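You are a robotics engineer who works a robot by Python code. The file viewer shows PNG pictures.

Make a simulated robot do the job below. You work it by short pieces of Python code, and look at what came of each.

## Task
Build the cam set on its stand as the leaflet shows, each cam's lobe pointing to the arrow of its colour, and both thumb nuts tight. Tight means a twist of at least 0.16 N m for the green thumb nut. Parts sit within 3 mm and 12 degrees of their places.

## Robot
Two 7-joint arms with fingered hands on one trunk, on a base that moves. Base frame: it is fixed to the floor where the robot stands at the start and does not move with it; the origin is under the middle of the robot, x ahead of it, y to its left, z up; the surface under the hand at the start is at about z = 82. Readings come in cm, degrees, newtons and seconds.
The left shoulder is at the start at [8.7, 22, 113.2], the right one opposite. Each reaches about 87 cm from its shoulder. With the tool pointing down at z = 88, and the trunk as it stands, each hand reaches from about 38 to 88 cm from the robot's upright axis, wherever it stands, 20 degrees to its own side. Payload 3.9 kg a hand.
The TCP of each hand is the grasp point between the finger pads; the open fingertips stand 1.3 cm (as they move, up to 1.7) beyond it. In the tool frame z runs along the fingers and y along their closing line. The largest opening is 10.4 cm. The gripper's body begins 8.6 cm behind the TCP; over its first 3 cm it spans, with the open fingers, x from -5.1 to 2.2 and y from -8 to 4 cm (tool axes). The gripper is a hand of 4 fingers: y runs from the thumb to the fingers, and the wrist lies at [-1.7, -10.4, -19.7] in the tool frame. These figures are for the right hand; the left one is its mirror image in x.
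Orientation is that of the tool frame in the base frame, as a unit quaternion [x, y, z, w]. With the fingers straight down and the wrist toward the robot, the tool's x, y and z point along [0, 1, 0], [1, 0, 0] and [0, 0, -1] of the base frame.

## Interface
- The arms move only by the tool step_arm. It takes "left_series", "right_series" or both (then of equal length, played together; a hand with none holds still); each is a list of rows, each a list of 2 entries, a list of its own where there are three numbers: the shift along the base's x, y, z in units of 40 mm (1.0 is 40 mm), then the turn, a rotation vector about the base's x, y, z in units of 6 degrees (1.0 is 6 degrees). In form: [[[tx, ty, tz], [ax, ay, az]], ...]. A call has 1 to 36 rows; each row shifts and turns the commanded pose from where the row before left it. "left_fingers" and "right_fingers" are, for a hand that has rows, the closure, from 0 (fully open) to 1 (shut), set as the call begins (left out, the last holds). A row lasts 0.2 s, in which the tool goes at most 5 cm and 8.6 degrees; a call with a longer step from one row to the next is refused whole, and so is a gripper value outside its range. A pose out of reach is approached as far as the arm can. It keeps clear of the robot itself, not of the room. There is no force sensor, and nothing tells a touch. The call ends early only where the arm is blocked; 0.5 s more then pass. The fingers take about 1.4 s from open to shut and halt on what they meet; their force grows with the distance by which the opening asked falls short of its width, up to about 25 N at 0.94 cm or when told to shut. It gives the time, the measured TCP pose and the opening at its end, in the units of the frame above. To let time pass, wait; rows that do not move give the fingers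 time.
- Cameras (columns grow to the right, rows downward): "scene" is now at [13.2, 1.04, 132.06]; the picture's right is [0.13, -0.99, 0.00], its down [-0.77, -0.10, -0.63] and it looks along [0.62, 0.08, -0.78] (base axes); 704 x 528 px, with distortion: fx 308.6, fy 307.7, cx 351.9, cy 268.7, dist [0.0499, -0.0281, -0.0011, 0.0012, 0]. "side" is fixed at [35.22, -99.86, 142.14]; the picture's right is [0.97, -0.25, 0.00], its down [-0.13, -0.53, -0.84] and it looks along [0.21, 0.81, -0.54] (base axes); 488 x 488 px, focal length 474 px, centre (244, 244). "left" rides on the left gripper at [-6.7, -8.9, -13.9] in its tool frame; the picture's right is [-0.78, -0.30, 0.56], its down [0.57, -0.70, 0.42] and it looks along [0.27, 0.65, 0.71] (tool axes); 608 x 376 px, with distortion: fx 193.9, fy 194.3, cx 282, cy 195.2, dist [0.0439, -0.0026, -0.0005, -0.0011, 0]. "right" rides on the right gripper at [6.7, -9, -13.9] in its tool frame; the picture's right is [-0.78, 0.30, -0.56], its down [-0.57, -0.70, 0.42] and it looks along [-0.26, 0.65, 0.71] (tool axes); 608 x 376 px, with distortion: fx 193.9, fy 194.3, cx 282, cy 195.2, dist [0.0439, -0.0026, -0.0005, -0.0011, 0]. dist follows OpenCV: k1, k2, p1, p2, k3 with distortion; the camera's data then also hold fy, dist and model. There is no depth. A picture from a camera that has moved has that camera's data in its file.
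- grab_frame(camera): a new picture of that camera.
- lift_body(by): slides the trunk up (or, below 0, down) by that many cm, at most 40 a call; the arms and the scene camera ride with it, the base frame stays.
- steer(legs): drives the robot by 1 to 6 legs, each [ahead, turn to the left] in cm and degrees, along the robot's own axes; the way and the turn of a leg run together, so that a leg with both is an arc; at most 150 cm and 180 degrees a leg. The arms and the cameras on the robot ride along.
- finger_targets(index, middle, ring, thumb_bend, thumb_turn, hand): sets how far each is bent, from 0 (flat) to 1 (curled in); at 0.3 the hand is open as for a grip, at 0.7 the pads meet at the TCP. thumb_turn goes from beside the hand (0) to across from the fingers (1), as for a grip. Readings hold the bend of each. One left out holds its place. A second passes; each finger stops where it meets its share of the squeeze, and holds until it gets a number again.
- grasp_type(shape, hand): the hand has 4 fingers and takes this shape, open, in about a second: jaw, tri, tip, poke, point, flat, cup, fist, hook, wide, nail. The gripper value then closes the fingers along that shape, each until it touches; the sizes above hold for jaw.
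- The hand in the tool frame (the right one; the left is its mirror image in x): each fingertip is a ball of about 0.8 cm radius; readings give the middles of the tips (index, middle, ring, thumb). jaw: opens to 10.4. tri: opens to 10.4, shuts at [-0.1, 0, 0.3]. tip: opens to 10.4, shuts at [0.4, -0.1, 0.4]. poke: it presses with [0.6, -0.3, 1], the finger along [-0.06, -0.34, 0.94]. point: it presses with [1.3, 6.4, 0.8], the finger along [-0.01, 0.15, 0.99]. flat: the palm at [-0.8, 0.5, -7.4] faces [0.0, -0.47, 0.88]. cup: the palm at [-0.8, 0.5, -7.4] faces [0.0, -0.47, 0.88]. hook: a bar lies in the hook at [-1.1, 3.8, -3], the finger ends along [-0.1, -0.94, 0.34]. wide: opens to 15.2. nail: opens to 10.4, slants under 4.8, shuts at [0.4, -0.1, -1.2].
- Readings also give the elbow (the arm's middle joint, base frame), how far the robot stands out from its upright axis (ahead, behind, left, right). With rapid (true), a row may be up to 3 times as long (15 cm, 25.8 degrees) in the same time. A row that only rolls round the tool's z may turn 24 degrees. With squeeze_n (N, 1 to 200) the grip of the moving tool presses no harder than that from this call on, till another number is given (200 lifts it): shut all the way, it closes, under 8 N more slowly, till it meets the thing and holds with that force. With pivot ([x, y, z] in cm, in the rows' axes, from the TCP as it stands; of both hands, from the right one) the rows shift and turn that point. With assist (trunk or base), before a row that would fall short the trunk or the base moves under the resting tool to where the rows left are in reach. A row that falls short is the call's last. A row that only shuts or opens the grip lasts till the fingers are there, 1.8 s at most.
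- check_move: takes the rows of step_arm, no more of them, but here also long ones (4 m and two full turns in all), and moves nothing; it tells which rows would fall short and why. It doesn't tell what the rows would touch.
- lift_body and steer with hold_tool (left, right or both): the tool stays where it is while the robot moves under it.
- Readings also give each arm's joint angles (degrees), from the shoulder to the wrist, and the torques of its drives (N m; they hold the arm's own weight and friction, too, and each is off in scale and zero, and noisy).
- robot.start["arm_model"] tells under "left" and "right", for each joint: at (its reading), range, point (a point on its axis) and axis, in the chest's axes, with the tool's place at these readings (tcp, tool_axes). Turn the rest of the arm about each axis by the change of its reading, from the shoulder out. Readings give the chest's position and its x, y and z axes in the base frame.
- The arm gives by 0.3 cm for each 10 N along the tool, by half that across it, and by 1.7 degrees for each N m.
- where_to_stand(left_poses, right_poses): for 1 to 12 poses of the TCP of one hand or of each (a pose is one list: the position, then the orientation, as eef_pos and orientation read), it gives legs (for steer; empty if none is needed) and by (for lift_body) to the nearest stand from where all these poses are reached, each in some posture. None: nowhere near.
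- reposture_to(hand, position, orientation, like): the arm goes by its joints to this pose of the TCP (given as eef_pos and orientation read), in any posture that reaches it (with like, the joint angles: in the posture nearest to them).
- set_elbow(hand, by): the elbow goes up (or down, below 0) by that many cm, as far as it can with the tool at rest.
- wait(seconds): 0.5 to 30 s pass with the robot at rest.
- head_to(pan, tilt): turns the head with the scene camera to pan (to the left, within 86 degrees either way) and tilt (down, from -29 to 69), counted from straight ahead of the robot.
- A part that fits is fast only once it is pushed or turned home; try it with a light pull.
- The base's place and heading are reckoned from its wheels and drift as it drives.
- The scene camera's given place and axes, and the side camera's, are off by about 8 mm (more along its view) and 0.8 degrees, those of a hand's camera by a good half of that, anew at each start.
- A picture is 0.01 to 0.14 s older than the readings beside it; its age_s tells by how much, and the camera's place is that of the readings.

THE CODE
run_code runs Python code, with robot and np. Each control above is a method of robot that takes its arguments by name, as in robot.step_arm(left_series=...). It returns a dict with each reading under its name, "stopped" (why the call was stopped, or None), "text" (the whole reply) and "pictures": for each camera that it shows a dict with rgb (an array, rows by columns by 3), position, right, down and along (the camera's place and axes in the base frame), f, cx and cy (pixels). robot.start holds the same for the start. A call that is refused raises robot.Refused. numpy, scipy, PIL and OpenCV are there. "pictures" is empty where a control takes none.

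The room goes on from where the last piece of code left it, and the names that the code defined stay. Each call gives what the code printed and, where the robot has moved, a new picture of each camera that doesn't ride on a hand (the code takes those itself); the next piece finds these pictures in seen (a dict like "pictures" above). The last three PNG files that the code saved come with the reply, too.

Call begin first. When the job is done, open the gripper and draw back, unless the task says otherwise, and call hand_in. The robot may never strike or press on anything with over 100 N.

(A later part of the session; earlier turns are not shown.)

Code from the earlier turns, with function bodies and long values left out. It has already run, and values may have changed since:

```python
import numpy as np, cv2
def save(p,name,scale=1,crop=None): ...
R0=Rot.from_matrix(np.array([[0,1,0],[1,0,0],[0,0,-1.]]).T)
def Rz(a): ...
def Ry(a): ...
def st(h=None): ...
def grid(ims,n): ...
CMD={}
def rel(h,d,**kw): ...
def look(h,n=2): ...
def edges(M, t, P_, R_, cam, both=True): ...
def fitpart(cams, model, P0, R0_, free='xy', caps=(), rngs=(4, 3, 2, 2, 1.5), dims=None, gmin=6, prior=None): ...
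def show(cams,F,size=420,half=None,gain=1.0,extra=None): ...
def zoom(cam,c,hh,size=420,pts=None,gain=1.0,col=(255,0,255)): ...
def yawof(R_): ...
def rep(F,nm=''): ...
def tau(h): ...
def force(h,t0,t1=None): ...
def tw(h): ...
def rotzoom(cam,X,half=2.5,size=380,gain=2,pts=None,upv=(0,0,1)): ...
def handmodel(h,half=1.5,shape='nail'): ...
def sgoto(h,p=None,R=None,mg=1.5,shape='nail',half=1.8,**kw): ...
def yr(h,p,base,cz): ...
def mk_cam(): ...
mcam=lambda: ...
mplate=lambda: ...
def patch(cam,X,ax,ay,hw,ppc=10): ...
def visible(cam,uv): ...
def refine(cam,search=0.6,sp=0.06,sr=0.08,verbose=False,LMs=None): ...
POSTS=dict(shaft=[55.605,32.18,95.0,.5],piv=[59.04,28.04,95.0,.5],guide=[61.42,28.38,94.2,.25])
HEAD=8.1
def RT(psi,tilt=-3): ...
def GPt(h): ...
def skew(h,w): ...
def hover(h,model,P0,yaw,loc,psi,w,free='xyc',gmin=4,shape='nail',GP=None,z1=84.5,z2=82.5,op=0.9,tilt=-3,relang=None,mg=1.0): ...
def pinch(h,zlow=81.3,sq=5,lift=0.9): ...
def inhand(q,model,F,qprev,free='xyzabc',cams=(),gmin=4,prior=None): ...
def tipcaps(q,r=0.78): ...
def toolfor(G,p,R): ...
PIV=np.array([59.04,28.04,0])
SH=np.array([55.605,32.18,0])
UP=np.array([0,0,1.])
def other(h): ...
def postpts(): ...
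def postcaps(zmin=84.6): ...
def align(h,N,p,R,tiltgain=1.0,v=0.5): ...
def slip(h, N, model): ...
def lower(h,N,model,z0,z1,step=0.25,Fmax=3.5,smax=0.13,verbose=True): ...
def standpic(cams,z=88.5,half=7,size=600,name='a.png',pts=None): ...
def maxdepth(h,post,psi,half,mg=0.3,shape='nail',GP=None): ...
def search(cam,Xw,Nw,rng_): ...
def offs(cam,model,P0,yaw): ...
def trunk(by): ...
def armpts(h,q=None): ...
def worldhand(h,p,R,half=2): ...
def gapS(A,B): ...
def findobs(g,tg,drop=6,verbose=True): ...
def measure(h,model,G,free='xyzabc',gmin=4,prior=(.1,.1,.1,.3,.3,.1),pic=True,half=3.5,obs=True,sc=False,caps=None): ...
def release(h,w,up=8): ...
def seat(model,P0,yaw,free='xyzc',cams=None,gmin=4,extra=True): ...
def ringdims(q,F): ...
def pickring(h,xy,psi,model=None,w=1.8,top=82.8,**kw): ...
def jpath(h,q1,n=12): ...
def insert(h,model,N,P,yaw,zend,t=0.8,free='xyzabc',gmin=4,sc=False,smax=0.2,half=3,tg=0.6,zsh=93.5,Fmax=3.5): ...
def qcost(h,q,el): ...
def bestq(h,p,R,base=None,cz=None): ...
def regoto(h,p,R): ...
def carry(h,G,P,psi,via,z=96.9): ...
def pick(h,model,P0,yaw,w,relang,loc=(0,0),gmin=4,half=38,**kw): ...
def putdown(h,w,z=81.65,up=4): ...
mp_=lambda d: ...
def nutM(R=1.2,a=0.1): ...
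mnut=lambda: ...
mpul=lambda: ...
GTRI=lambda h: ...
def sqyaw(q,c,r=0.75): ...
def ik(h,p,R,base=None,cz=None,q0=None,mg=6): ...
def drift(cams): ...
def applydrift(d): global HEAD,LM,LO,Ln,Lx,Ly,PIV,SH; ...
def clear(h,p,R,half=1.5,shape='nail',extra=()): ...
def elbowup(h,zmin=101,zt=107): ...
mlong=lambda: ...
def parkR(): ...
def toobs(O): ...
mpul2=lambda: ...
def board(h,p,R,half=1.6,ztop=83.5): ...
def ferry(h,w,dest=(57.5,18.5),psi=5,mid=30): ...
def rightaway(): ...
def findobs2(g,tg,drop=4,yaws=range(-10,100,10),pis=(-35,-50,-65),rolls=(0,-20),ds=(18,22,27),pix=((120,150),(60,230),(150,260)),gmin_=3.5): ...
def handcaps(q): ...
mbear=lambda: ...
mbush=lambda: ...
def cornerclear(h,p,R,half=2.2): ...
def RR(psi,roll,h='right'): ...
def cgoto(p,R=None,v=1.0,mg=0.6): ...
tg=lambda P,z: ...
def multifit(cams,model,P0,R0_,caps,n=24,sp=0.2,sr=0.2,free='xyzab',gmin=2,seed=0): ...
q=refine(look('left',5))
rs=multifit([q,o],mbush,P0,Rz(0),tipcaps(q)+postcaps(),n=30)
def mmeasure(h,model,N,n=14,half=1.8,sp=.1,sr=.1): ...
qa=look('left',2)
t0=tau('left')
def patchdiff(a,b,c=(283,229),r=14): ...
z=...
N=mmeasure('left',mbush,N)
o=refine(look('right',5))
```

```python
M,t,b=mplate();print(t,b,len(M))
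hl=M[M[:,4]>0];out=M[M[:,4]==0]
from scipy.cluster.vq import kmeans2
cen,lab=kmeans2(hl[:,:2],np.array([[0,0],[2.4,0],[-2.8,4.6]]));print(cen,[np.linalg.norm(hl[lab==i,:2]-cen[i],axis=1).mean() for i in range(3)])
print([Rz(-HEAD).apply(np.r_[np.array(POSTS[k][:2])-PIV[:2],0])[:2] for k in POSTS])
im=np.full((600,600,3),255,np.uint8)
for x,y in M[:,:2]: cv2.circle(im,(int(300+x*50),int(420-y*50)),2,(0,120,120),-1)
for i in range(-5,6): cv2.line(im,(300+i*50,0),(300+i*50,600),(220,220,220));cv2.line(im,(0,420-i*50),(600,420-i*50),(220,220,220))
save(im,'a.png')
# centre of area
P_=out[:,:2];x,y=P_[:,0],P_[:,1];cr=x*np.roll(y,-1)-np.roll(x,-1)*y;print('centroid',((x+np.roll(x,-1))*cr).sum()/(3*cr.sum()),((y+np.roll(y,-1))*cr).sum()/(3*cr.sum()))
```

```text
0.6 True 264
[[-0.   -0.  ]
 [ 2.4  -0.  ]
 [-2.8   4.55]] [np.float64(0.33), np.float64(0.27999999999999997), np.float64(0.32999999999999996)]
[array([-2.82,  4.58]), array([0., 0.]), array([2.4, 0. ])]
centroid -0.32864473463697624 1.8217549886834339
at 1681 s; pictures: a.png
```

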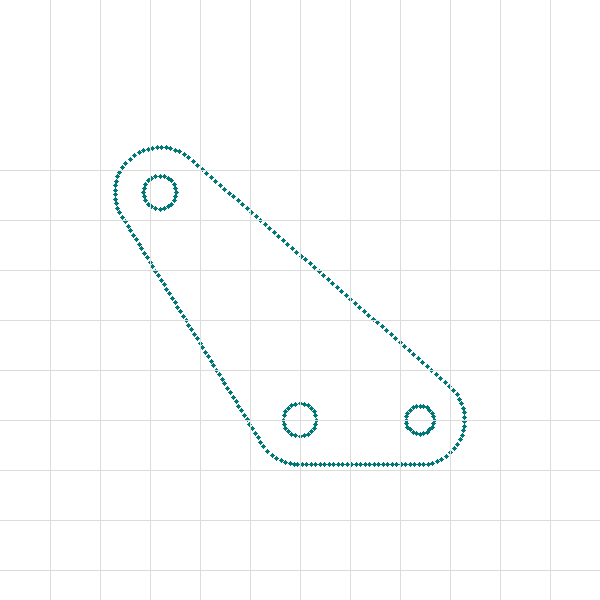

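```python
sgoto('right',CMD['right'][0]+[2,-8,3],v=2);sgoto('right',[73,-6,103],Rz(35)*Ry(-25)*R0,v=2.5)
h='left';sgoto(h,[53,32,102],RT(-30),v=2.5);trunk(10)
sgoto(h,[46,34,96],RT(15),v=2.5);st(h)
print(bestq(h,np.array([35.4,34.1,81.3]),RT(40)))
sgoto(h,[37,34,88],RT(40),v=2);st(h)
q,F=hover(h,mplate,[35.4,32.31,82.6],-10.9,(-0.42,1.74),40,2.93,relang=40.2,z2=82.4);st(h)
D=fitpart([q],lambda d:(mplate()[0],d[0],True),F['p'],F['R'],'xyc',caps=tipcaps(q),gmin=3,dims=(0.6,),rngs=(2,1.5));rep(D)
save(grid([zoom(q,(283,228),65,600,gain=1.6)]+show([q],F,600,65,1.6),2),'a.png')
```

```text
left [ 53.05  31.91 102.05] [0.87 0.5  0.01 0.02] w 2.63 q [51.0, 68.7, -62.1, 120.3, 70.3, -43.0, 8.7] elb [11.61, 51.93, 125.55]
right [ 73.08  -5.94 102.94] [0.45 0.87 0.19 0.1 ] w 2.82 q [20.5, 98.2, -55.8, 113.8, -32.3, -16.1, 124.2] elb [40.04, -41.06, 132.64]
base [8.07, 0.53, 25.1] chest [7.97, -0.07, 129.72] t 1688.1
left [45.91 34.1  96.15] [0.61 0.8  0.02 0.02] w 2.63 q [25.3, 67.0, -58.4, 131.7, 15.8, -62.3, 70.3] elb [4.47, 50.33, 118.87]
base [8.07, 0.53, 25.1] chest [7.92, -0.07, 129.73] t 1689.8
(np.float64(0.8920736963759246), array([-12.44,  43.54, -48.02, 117.63, -22.73, -64.11,  80.84]), array([  2.69,  40.55, 107.49]))
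left [37.   33.97 87.95] [0.42 0.91 0.02 0.01] w 2.63 q [8.9, 62.3, -64.3, 130.8, -9.4, -75.6, 95.8] elb [-0.71, 47.17, 113.91]
base [8.07, 0.53, 25.1] chest [7.91, -0.01, 129.48] t 1691.7
hover p [35.58 32.26 82.6 ] yaw -10.6 up [0. 0.] dims [] n 198 inl 0.87 med 0.16
psi 40.0
centred [ 0.06  0.05 -0.  ] p [35.64 32.26 82.6 ] yaw -10.0 up [0. 0.] dims [] n 137 inl 0.91 med 0.14
left [35.43 34.47 82.45] [0.42 0.91 0.02 0.01] w 3.72 q [5.8, 60.2, -67.4, 122.1, -16.1, -68.9, 100.5] elb [-1.8, 46.13, 113.33]
base [8.07, 0.53, 25.1] chest [7.88, 0.08, 129.57] t 1695.2
 p [35.64 32.27 82.6 ] yaw -10.6 up [0. 0.] dims [1.03] n 172 inl 0.86 med 0.13
at 1695 s; pictures: scene, side, a.png
```

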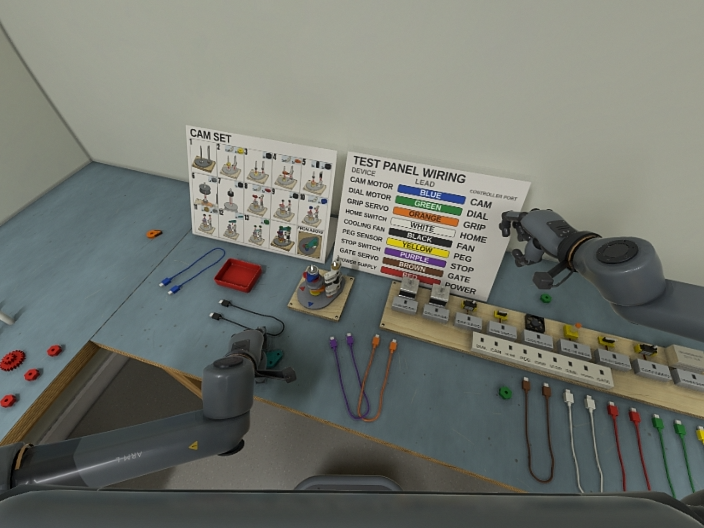

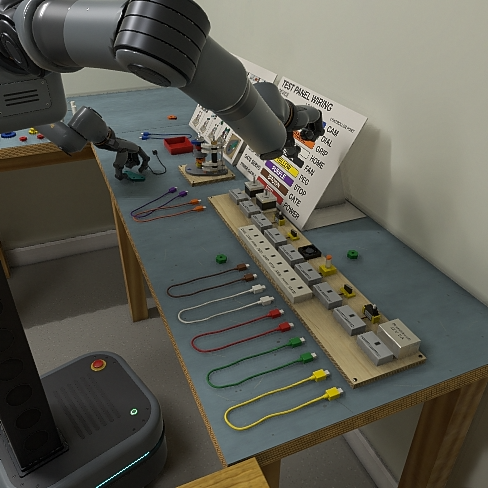

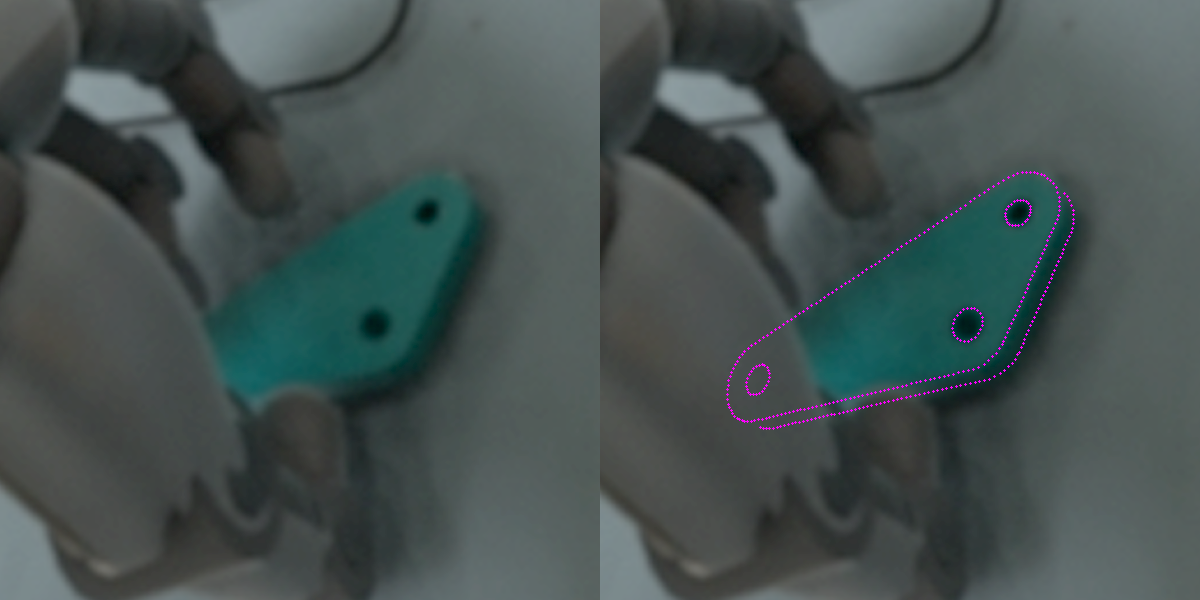

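```python
q0,q1,q2=pinch(h)
G=inhand(q2,mplate,F,q0,'xyzabc',gmin=3,prior=[.5,.5,8,.5,.5,.1]);rep(G);print(G['tpos'],q2['tips'][[0,3]].tolist())
save(grid([zoom(x,(290,222),50,380,gain=1.7) for x in(q0,q1,q2)]+show([q2],G,380,60,1.7),4),'a.png')
```

```text
touch [-1.4  2.2  5.6] z 81.58
tip gap 4.14 4.21
 p [35.58 32.29 82.87] yaw -19.6 up [-0.16  0.14] dims [] n 185 inl 0.80 med 0.19
[-1.78 -1.19 -0.75] [[-0.95, 1.76, -1.06], [0.03, -2.33, -1.33]]
at 1702 s; pictures: scene, side, a.png
```

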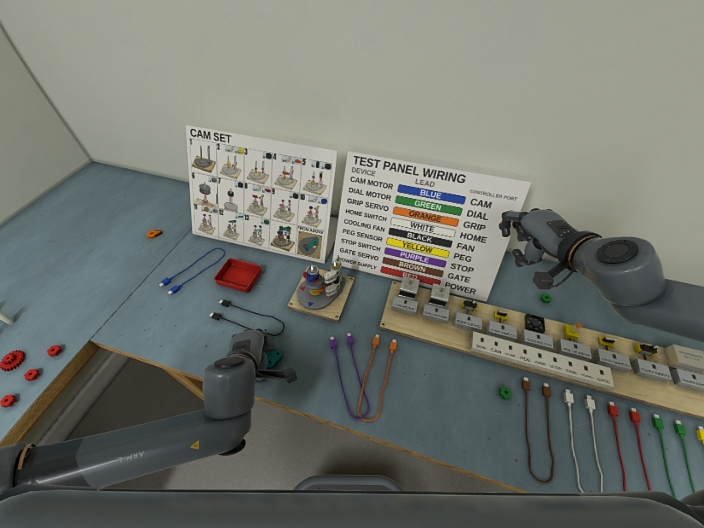

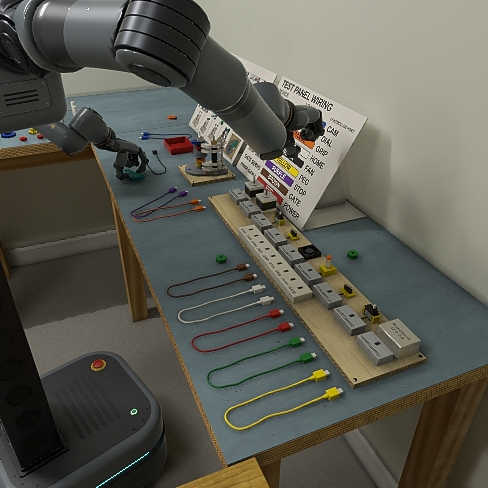

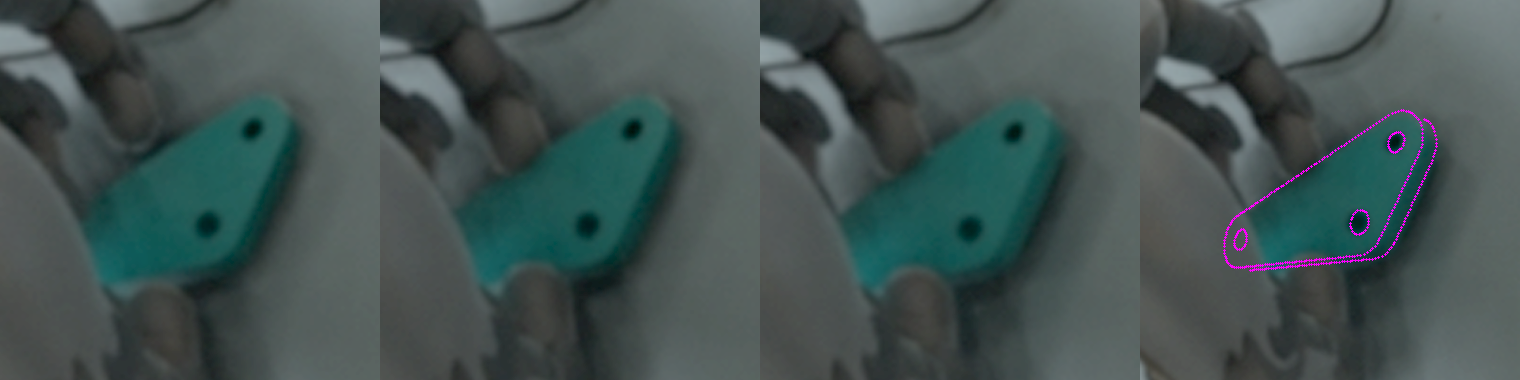

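```python
G['tR']=q0['tR'].inv()*Rz(-10.3);G['tpos']=q0['tR'].inv().apply(np.r_[F['p'][:2],82.7]-q0['tp']);print(G['tpos'])
rel(h,[1,0,3.5],v=0.8);print(tw(h))
sgoto(h,[44,34,89],RT(30),v=1.5,w=4,half=2.2);sgoto(h,[47,33,97.5],RT(20),v=1.5,w=4,half=2.2);sgoto(h,[55,31,97.5],RT(15),v=1.5,w=4,half=2.2,mg=.5);st(h);print(tw(h))
o=findobs('right',np.array([56,30,97.5]),drop=1);toobs(o)
q=refine(look('left',4));ob=refine(look('right',4))
P0=q['tp']+q['tR'].apply(G['tpos']);Rp=q['tR']*G['tR']
MPL=mplate()[0]
D=fitpart([q,ob],lambda d:(MPL,d[0],True),P0,Rp,'xyzabc',caps=tipcaps(q)+postcaps(),gmin=4,dims=(0.7,),rngs=(4,3,2,1.5,1.5));rep(D);print(q['tR'].inv().apply(D['p']-q['tp']))
ims=[];c0=D['p']+D['R'].apply([-.3,1.8,-.4])
for c in(q,ob): ims+=[rotzoom(c,c0,5,760,1.5,pts=D['p']+D['R'].apply(edges(D['M'],D['t'],D['p'],D['R'],c)[0][::2]))]
save(grid(ims,2),'a.png')
```

```text
[-1.9  -1.2  -1.17]
4.21
left [54.91 30.99 97.59] [0.61 0.79 0.02 0.01] w 2.43 q [38.7, 50.3, -60.8, 117.5, 21.3, -69.3, 66.1] elb [13.75, 47.89, 115.54]
base [8.07, 0.53, 25.1] chest [8.06, 0.01, 129.61] t 1708.4
4.21
[(50, -35, 18, np.float64(1.0), 34, np.float64(6.3)), (50, -35, 21, np.float64(1.0), 34, np.float64(7.7)), (40, -35, 18, np.float64(1.0), 29, np.float64(4.6))]
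 p [54.08 28.85 98.52] yaw -36.5 up [0.   0.01] dims [0.78] n 409 inl 0.82 med 0.18
[-1.85 -1.37 -1.08]
at 1715 s; pictures: scene, side, a.png
```

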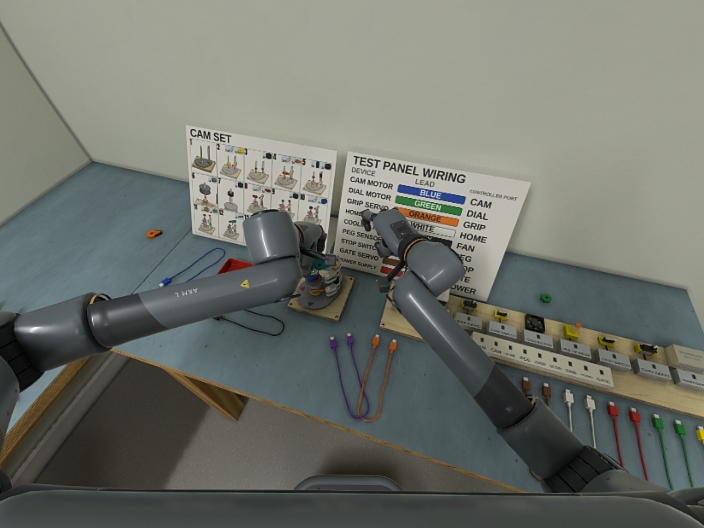

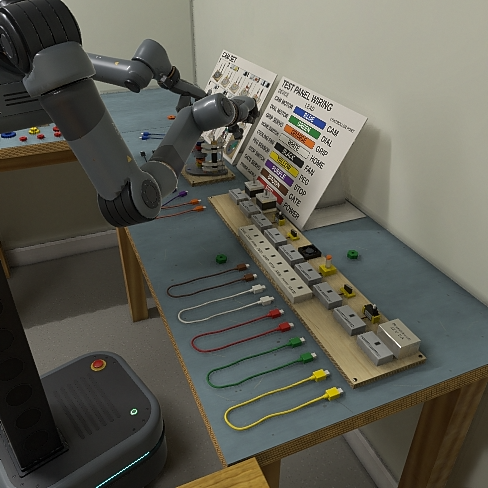

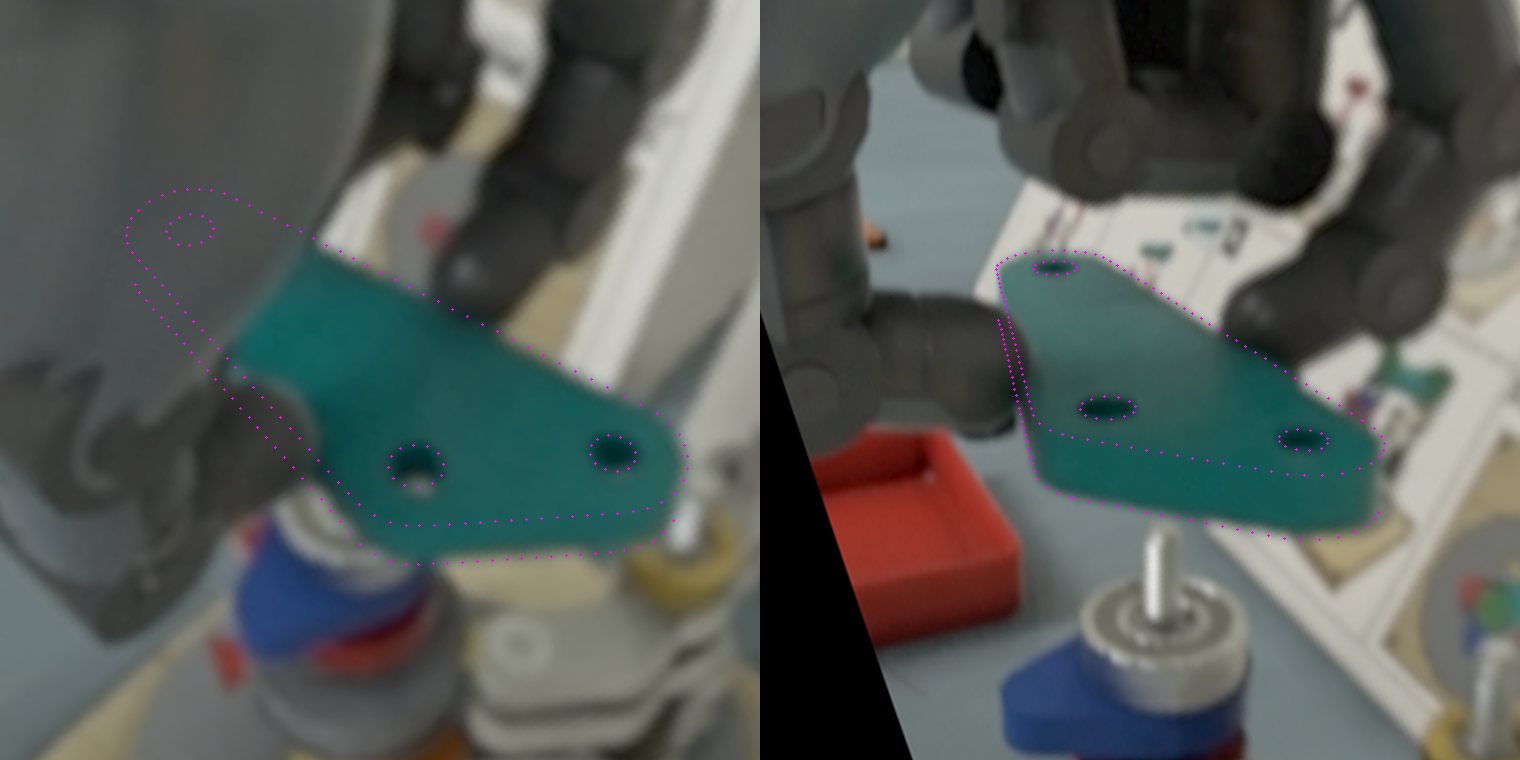

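```python
MPL2=(MPL,0.78,True);mplate2=lambda:MPL2
G=dict(D);G['tpos']=q['tR'].inv().apply(D['p']-q['tp']);G['tR']=q['tR'].inv()*D['R']
sgoto('right',CMD['right'][0]+[0,-10,2],v=2);sgoto('right',[66,-2,101],Rz(32)*Ry(-35)*R0,v=2)
pt,Rt=toolfor(G,PIV+97.0*UP,Rz(HEAD));print(pt,yawof(Rt*R0.inv()))
sgoto('left',pt+[0,0,1],Rt,v=1,w=4,half=2.2,mg=.5);sgoto('left',pt,Rt,v=.5,half=2.2,mg=.3);st();print(tw('left'))
print(clear('left',pt-2.8*UP,Rt,2.2))
rs2=findobs2('right',np.array([57.5,30,95.5]),drop=3,yaws=range(10,70,10),pis=(-25,-35,-45),rolls=(0,),ds=(20,24,28),pix=((120,150),(80,130),(160,130),(100,200)))
```

```text
[58.21 30.06 96.03] 59.46591872077713
left [58.32 30.06 96.09] [ 0.27  0.96  0.03 -0.  ] w 2.43 q [44.3, 26.5, -62.2, 97.2, 11.7, -101.5, 98.8] elb [22.04, 39.79, 112.13]
right [ 66.12  -2.11 100.97] [0.46 0.83 0.26 0.15] w 2.82 q [-22.0, 30.8, -10.9, 129.3, -2.5, -30.2, 28.6] elb [22.21, -33.6, 105.52]
base [8.07, 0.53, 25.1] chest [8.09, -0.0, 129.64] t 1722.2
4.21
{'leaf': 10.44, 'shaft': 0.74, 'piv': 0.78, 'guide': 2.52, 'low': 93.64, 'wall': 23.54}
2.47 (10, -45, 0, 24, (160, 130), np.float64(1.0), 71, np.float64(3.8)) [53.9 14.5 95.1] [ -32.  -10.  -33.  103. -112.  -34.   96.] [ -5. -15. 104.] 3.8
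2.43 (10, -45, 0, 28, (160, 130), np.float64(1.0), 71, np.float64(5.3)) [50.4 12.6 95.6] [ -39.   -6.  -36.  108. -114.  -36.   98.] [ -9. -16. 106.] 5.3
2.41 (20, -45, 0, 28, (160, 130), np.float64(1.0), 65, np.float64(5.0)) [53.6 11.6 95.6] [ -35.   -0.  -30.  111. -105.  -22.   95.] [ -8. -20. 104.] 5.0
2.34 (10, -45, 0, 28, (120, 150), np.float64(1.0), 62, np.float64(3.5)) [52.  11.5 99.7] [ -42.  -10.  -36.  115. -110.  -30.   89.] [ -9. -14. 106.] 3.5
1.7 (60, -35, 0, 28, (160, 130), np.float64(0.88), 36, np.float64(3.9)) [66.4 13.5 97.4] [  6.  46. -34. 112.  20. -17.  21.] [ 12. -42. 109.] 3.9
at 1722 s; pictures: scene, side
```

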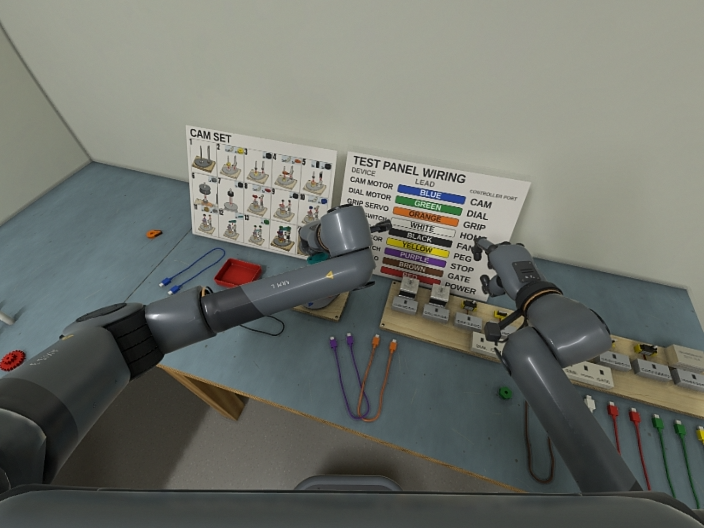

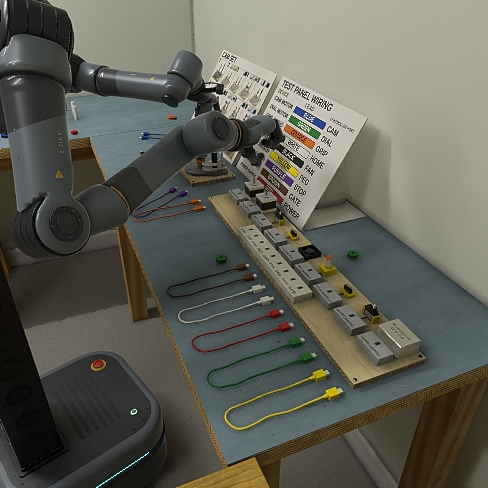

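```python
O=rs2[2]
sgoto('right',O[0]+[3,-5,1.5],O[1],v=2);sgoto('right',*O,v=1.5);elbowup('right',100,104);st('right')
def thumbcaps(q):
    Sx=handmodel('left',2.1);Sx=Sx[Sx[:,2]>-7];return [(q['tp']+q['tR'].apply(x[:3]),x[3]+.1) for x in Sx]
def pmeasure(N,free='xyzabc',prior=(.1,.1,.1,.3,.3,.1),rngs=(3,2,1.5,1.5)):
    q=refine(look('left',4));ob=refine(look('right',4));P0=q['tp']+q['tR'].apply(N['tpos']);Rp=q['tR']*N['tR']
    D=fitpart([q,ob],mplate2,P0,Rp,free,caps=tipcaps(q)+thumbcaps(q)+postcaps(),gmin=4,rngs=rngs,prior=prior[:len(free)]);rep(D,'lm %d %d'%(q['nlm'],ob['nlm']))
    D['tpos']=q['tR'].inv().apply(D['p']-q['tp']);D['tR']=q['tR'].inv()*D['R'];D['q']=q;D['ob']=ob
    print('  tpos',D['tpos'],'shaft hole',(D['p']+D['R'].apply([-2.8,4.55,0])-SH).round(2),'pivot hole',(D['p']-PIV).round(2),'cmd err',q['tp']-CMD['left'][0],tw('left'))
    c0=D['p']+D['R'].apply([-.3,1.8,-.9]);ims=[]
    for c in(q,ob):
        axes=np.vstack([[D['p']+D['R'].apply([*hh,zz]) for zz in np.arange(-1.2,0,.15)] for hh in((0,0),(-2.8,4.55),(2.4,0))])
        ims+=[rotzoom(c,c0,5,760,1.5,pts=np.vstack([D['p']+D['R'].apply(edges(D['M'],D['t'],D['p'],D['R'],c)[0][::2]),postpts(),axes]))]
    save(grid(ims,2),'a.png');return D
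N=pmeasure(G)
```

```text
right [53.57 11.52 95.64] [0.53 0.76 0.32 0.22] w 2.82 q [-27.0, 11.7, -36.6, 111.5, -91.4, -35.6, 91.3] elb [14.68, -25.07, 103.19]
base [8.07, 0.53, 25.1] chest [8.09, -0.0, 129.67] t 1726.3
lm 51 69 p [59.11 27.91 97.05] yaw 7.8 up [0.01 0.01] dims [] n 463 inl 0.79 med 0.18
  tpos [-1.86 -1.38 -1.12] shaft hole [ 0.04  0.   97.07] pivot hole [ 0.01  0.03 97.05] cmd err [-0.02  0.05  0.01] 4.21
at 1726 s; pictures: scene, side, a.png
```

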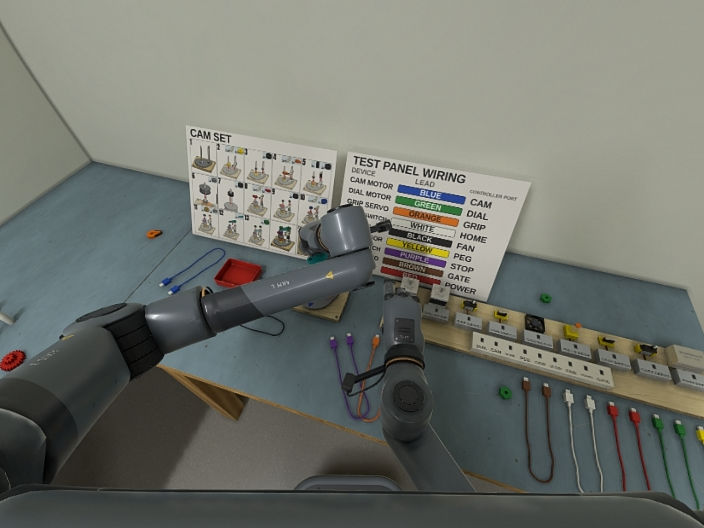

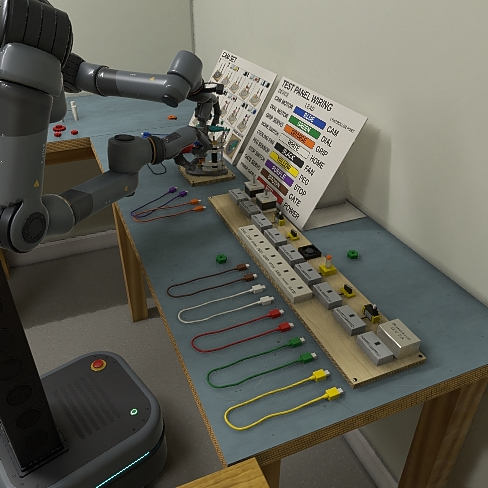

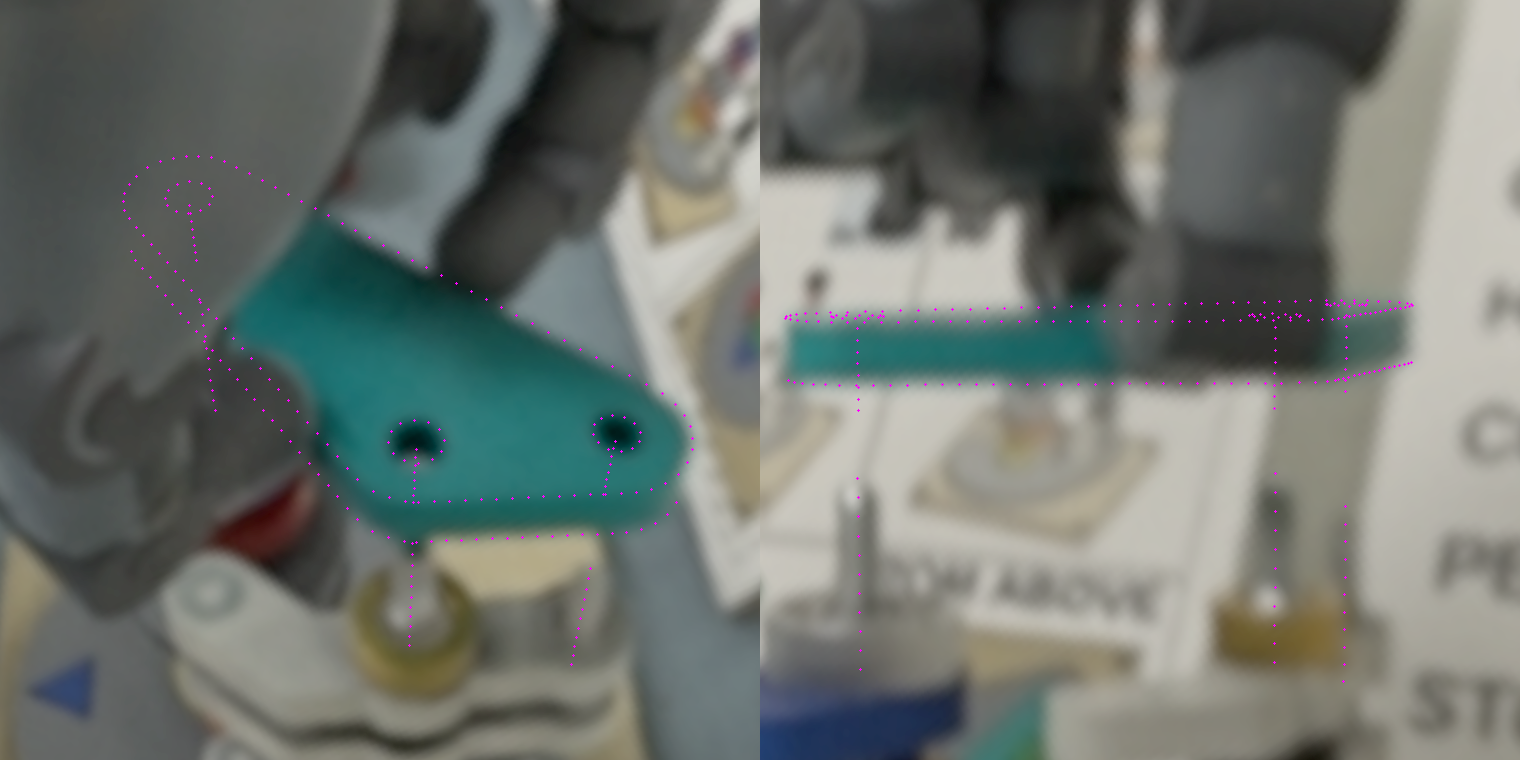

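```python
h='left'
align(h,N,PIV+95.95*UP,Rz(HEAD),0.8,v=0.3);N=pmeasure(N)
e=((N['p']-PIV)+(N['p']+N['R'].apply([-2.8,4.55,0])-SH))[:2]/2
if np.linalg.norm(e)>0.05 or abs(yawof(N['R'])-HEAD)>0.6:
    align(h,N,PIV+95.85*UP,Rz(HEAD),0.5,v=0.3);N=pmeasure(N)
z=N['p'][2];ok,z=lower(h,N,mplate2,z,94.85,0.2,Fmax=3.5,smax=0.15,verbose=True)
N2=pmeasure(N)
```

```text
lm 49 71 p [59.13 27.92 95.84] yaw 8.3 up [-0.   -0.01] dims [] n 410 inl 0.72 med 0.18
  tpos [-1.86 -1.37 -1.11] shaft hole [ 0.02 -0.02 95.85] pivot hole [ 0.03  0.04 95.84] cmd err [-0.    0.07 -0.09] 4.21
95.64 [0. 0. 0.] slip 0.00 inl 0.82
95.44 [-0.9 -0.7 -0.1] slip 0.01 inl 0.90
95.24 [-0.7 -0.6  0.7] slip 0.01 inl 0.93
95.04 [ 0.3 -0.8  0.2] slip 0.01 inl 0.90
94.85 [-0.1 -0.6  0.3] slip 0.01 inl 0.93
lm 45 70 p [59.07 27.9  94.97] yaw 8.2 up [-0.01 -0.  ] dims [] n 381 inl 0.81 med 0.16
  tpos [-1.86 -1.38 -1.12] shaft hole [-0.03 -0.03 94.95] pivot hole [-0.03  0.02 94.97] cmd err [-0.06  0.06  0.02] 4.21
at 1730 s; pictures: scene, side, a.png
```

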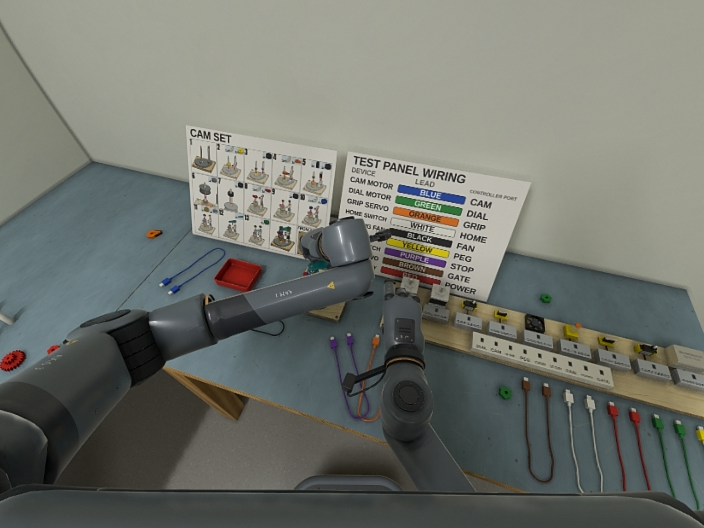

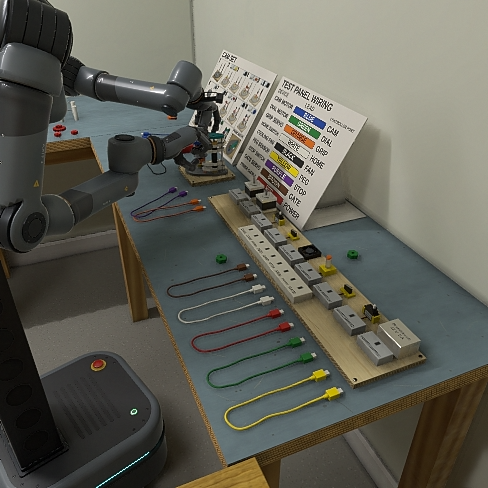

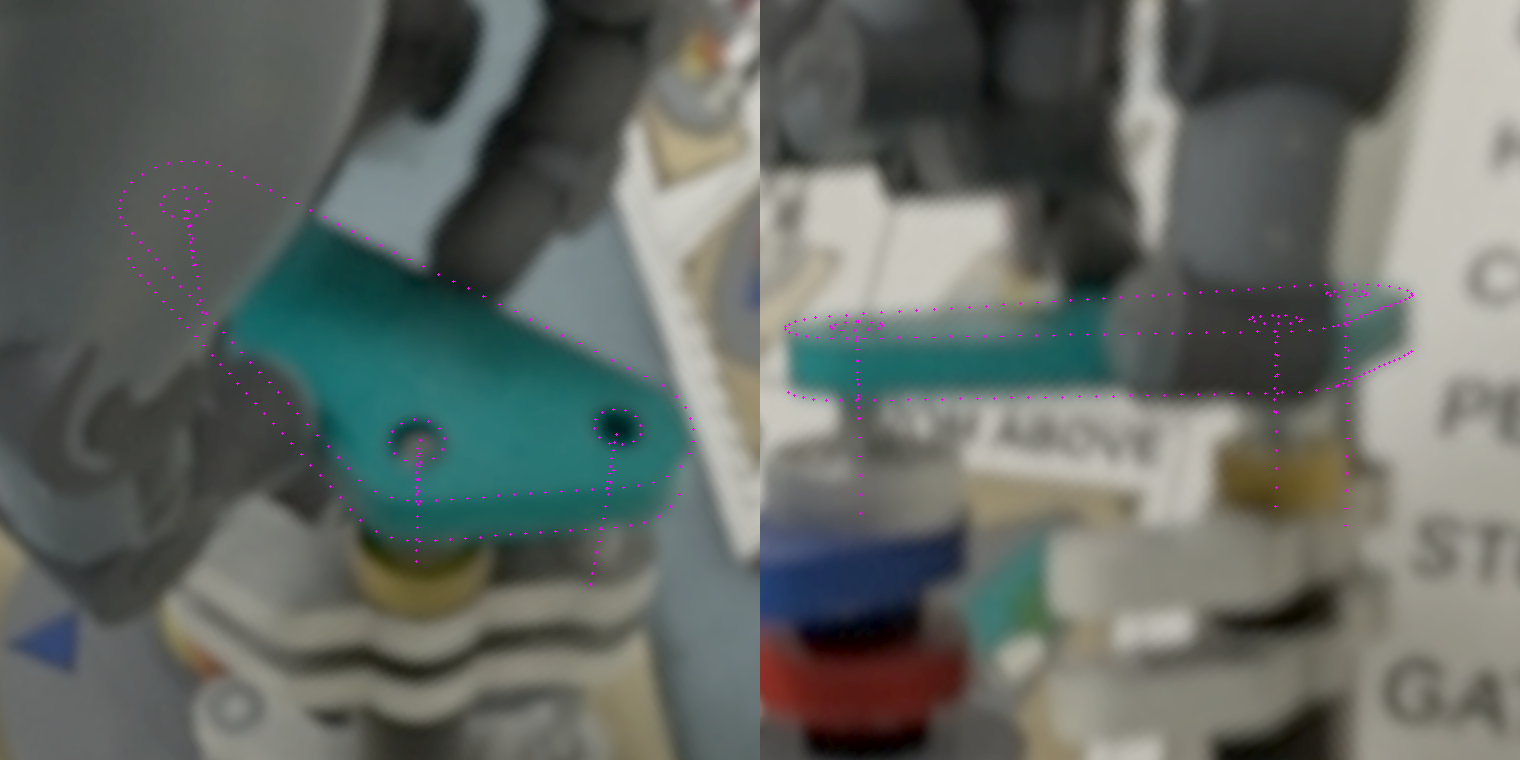

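```python
ok,z=lower(h,N2,mplate2,94.95,94.15,0.16,Fmax=3.0,smax=0.15,verbose=True)
N3=pmeasure(N2)
```

```text
94.79 [0. 0. 0.] slip 0.01 inl 0.89
94.63 [-0.5 -0.2  0.8] slip 0.01 inl 0.90
94.47 [ 0.5 -0.2 -0. ] slip 0.01 inl 0.85
94.31 [ 0.5 -0.8  0.5] slip 0.01 inl 0.82
94.15 [-1.4 -1.   2.2] slip 0.01 inl 0.79
lm 46 69 p [59.1  27.9  94.18] yaw 8.2 up [-0.   -0.01] dims [] n 345 inl 0.73 med 0.18
  tpos [-1.84 -1.38 -1.14] shaft hole [ 0.   -0.03 94.19] pivot hole [ 0.    0.02 94.18] cmd err [-0.    0.06  0.02] 4.21
at 1733 s; pictures: scene, side, a.png
```

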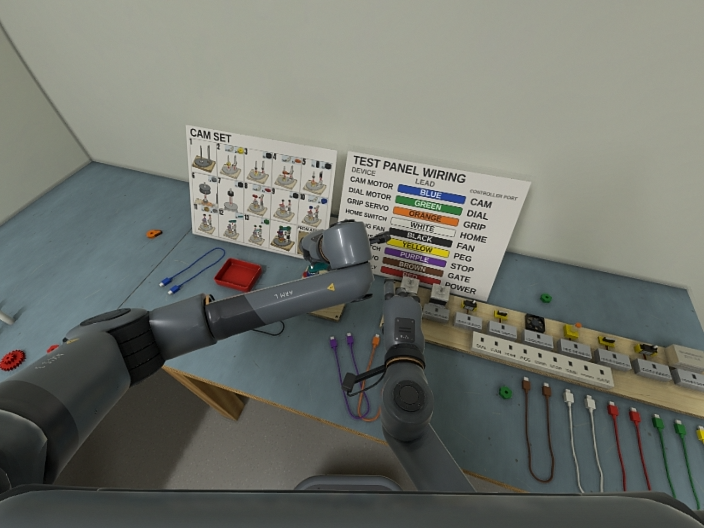

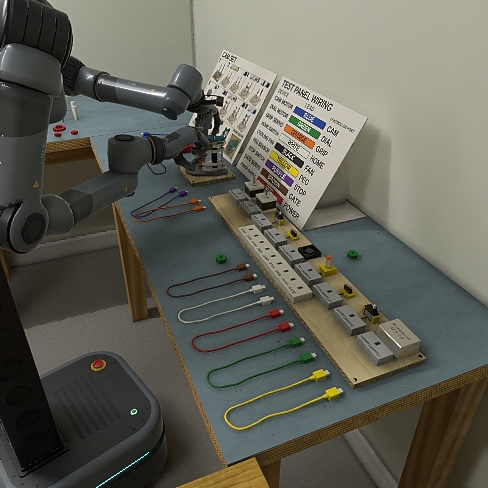

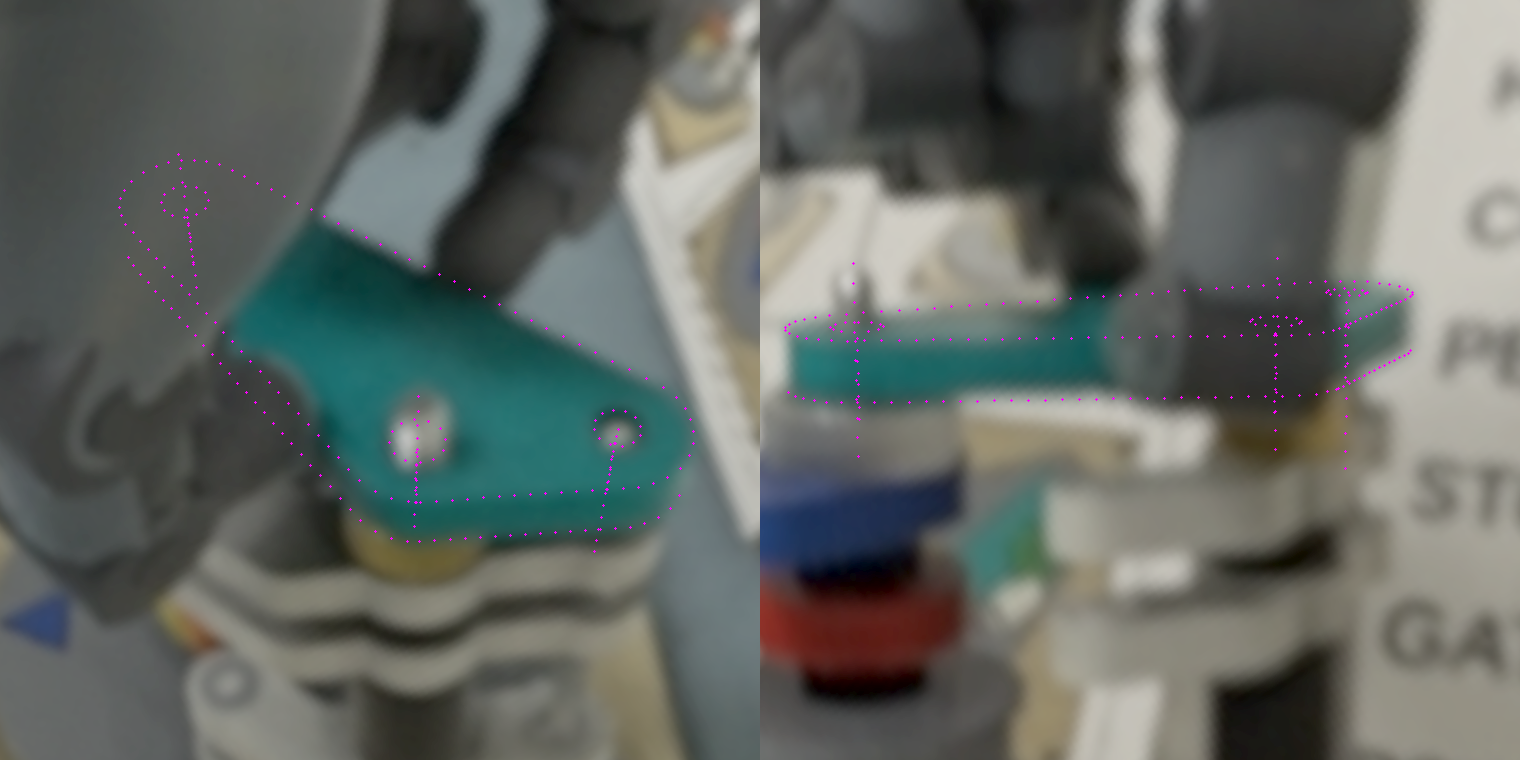

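```python
release('left',3.2,6)
sgoto('left',[53,35,101],RT(30),v=2);sgoto('left',[53,35,99],RT(0),v=2)
F=seat(mplate2,PIV+94.18*UP,HEAD,'xyzabc')
ob=refine(look('right',5));save(rotzoom(ob,np.array([57.6,30,89.5]),7,900,1.4),'b.png')
```

```text
open 5.76
seat p [59.11 27.95 94.22] yaw 7.6 up [0.07 0.06] dims [] n 971 inl 0.64 med 0.31
at 1739 s; pictures: scene, side, a.png, b.png
```

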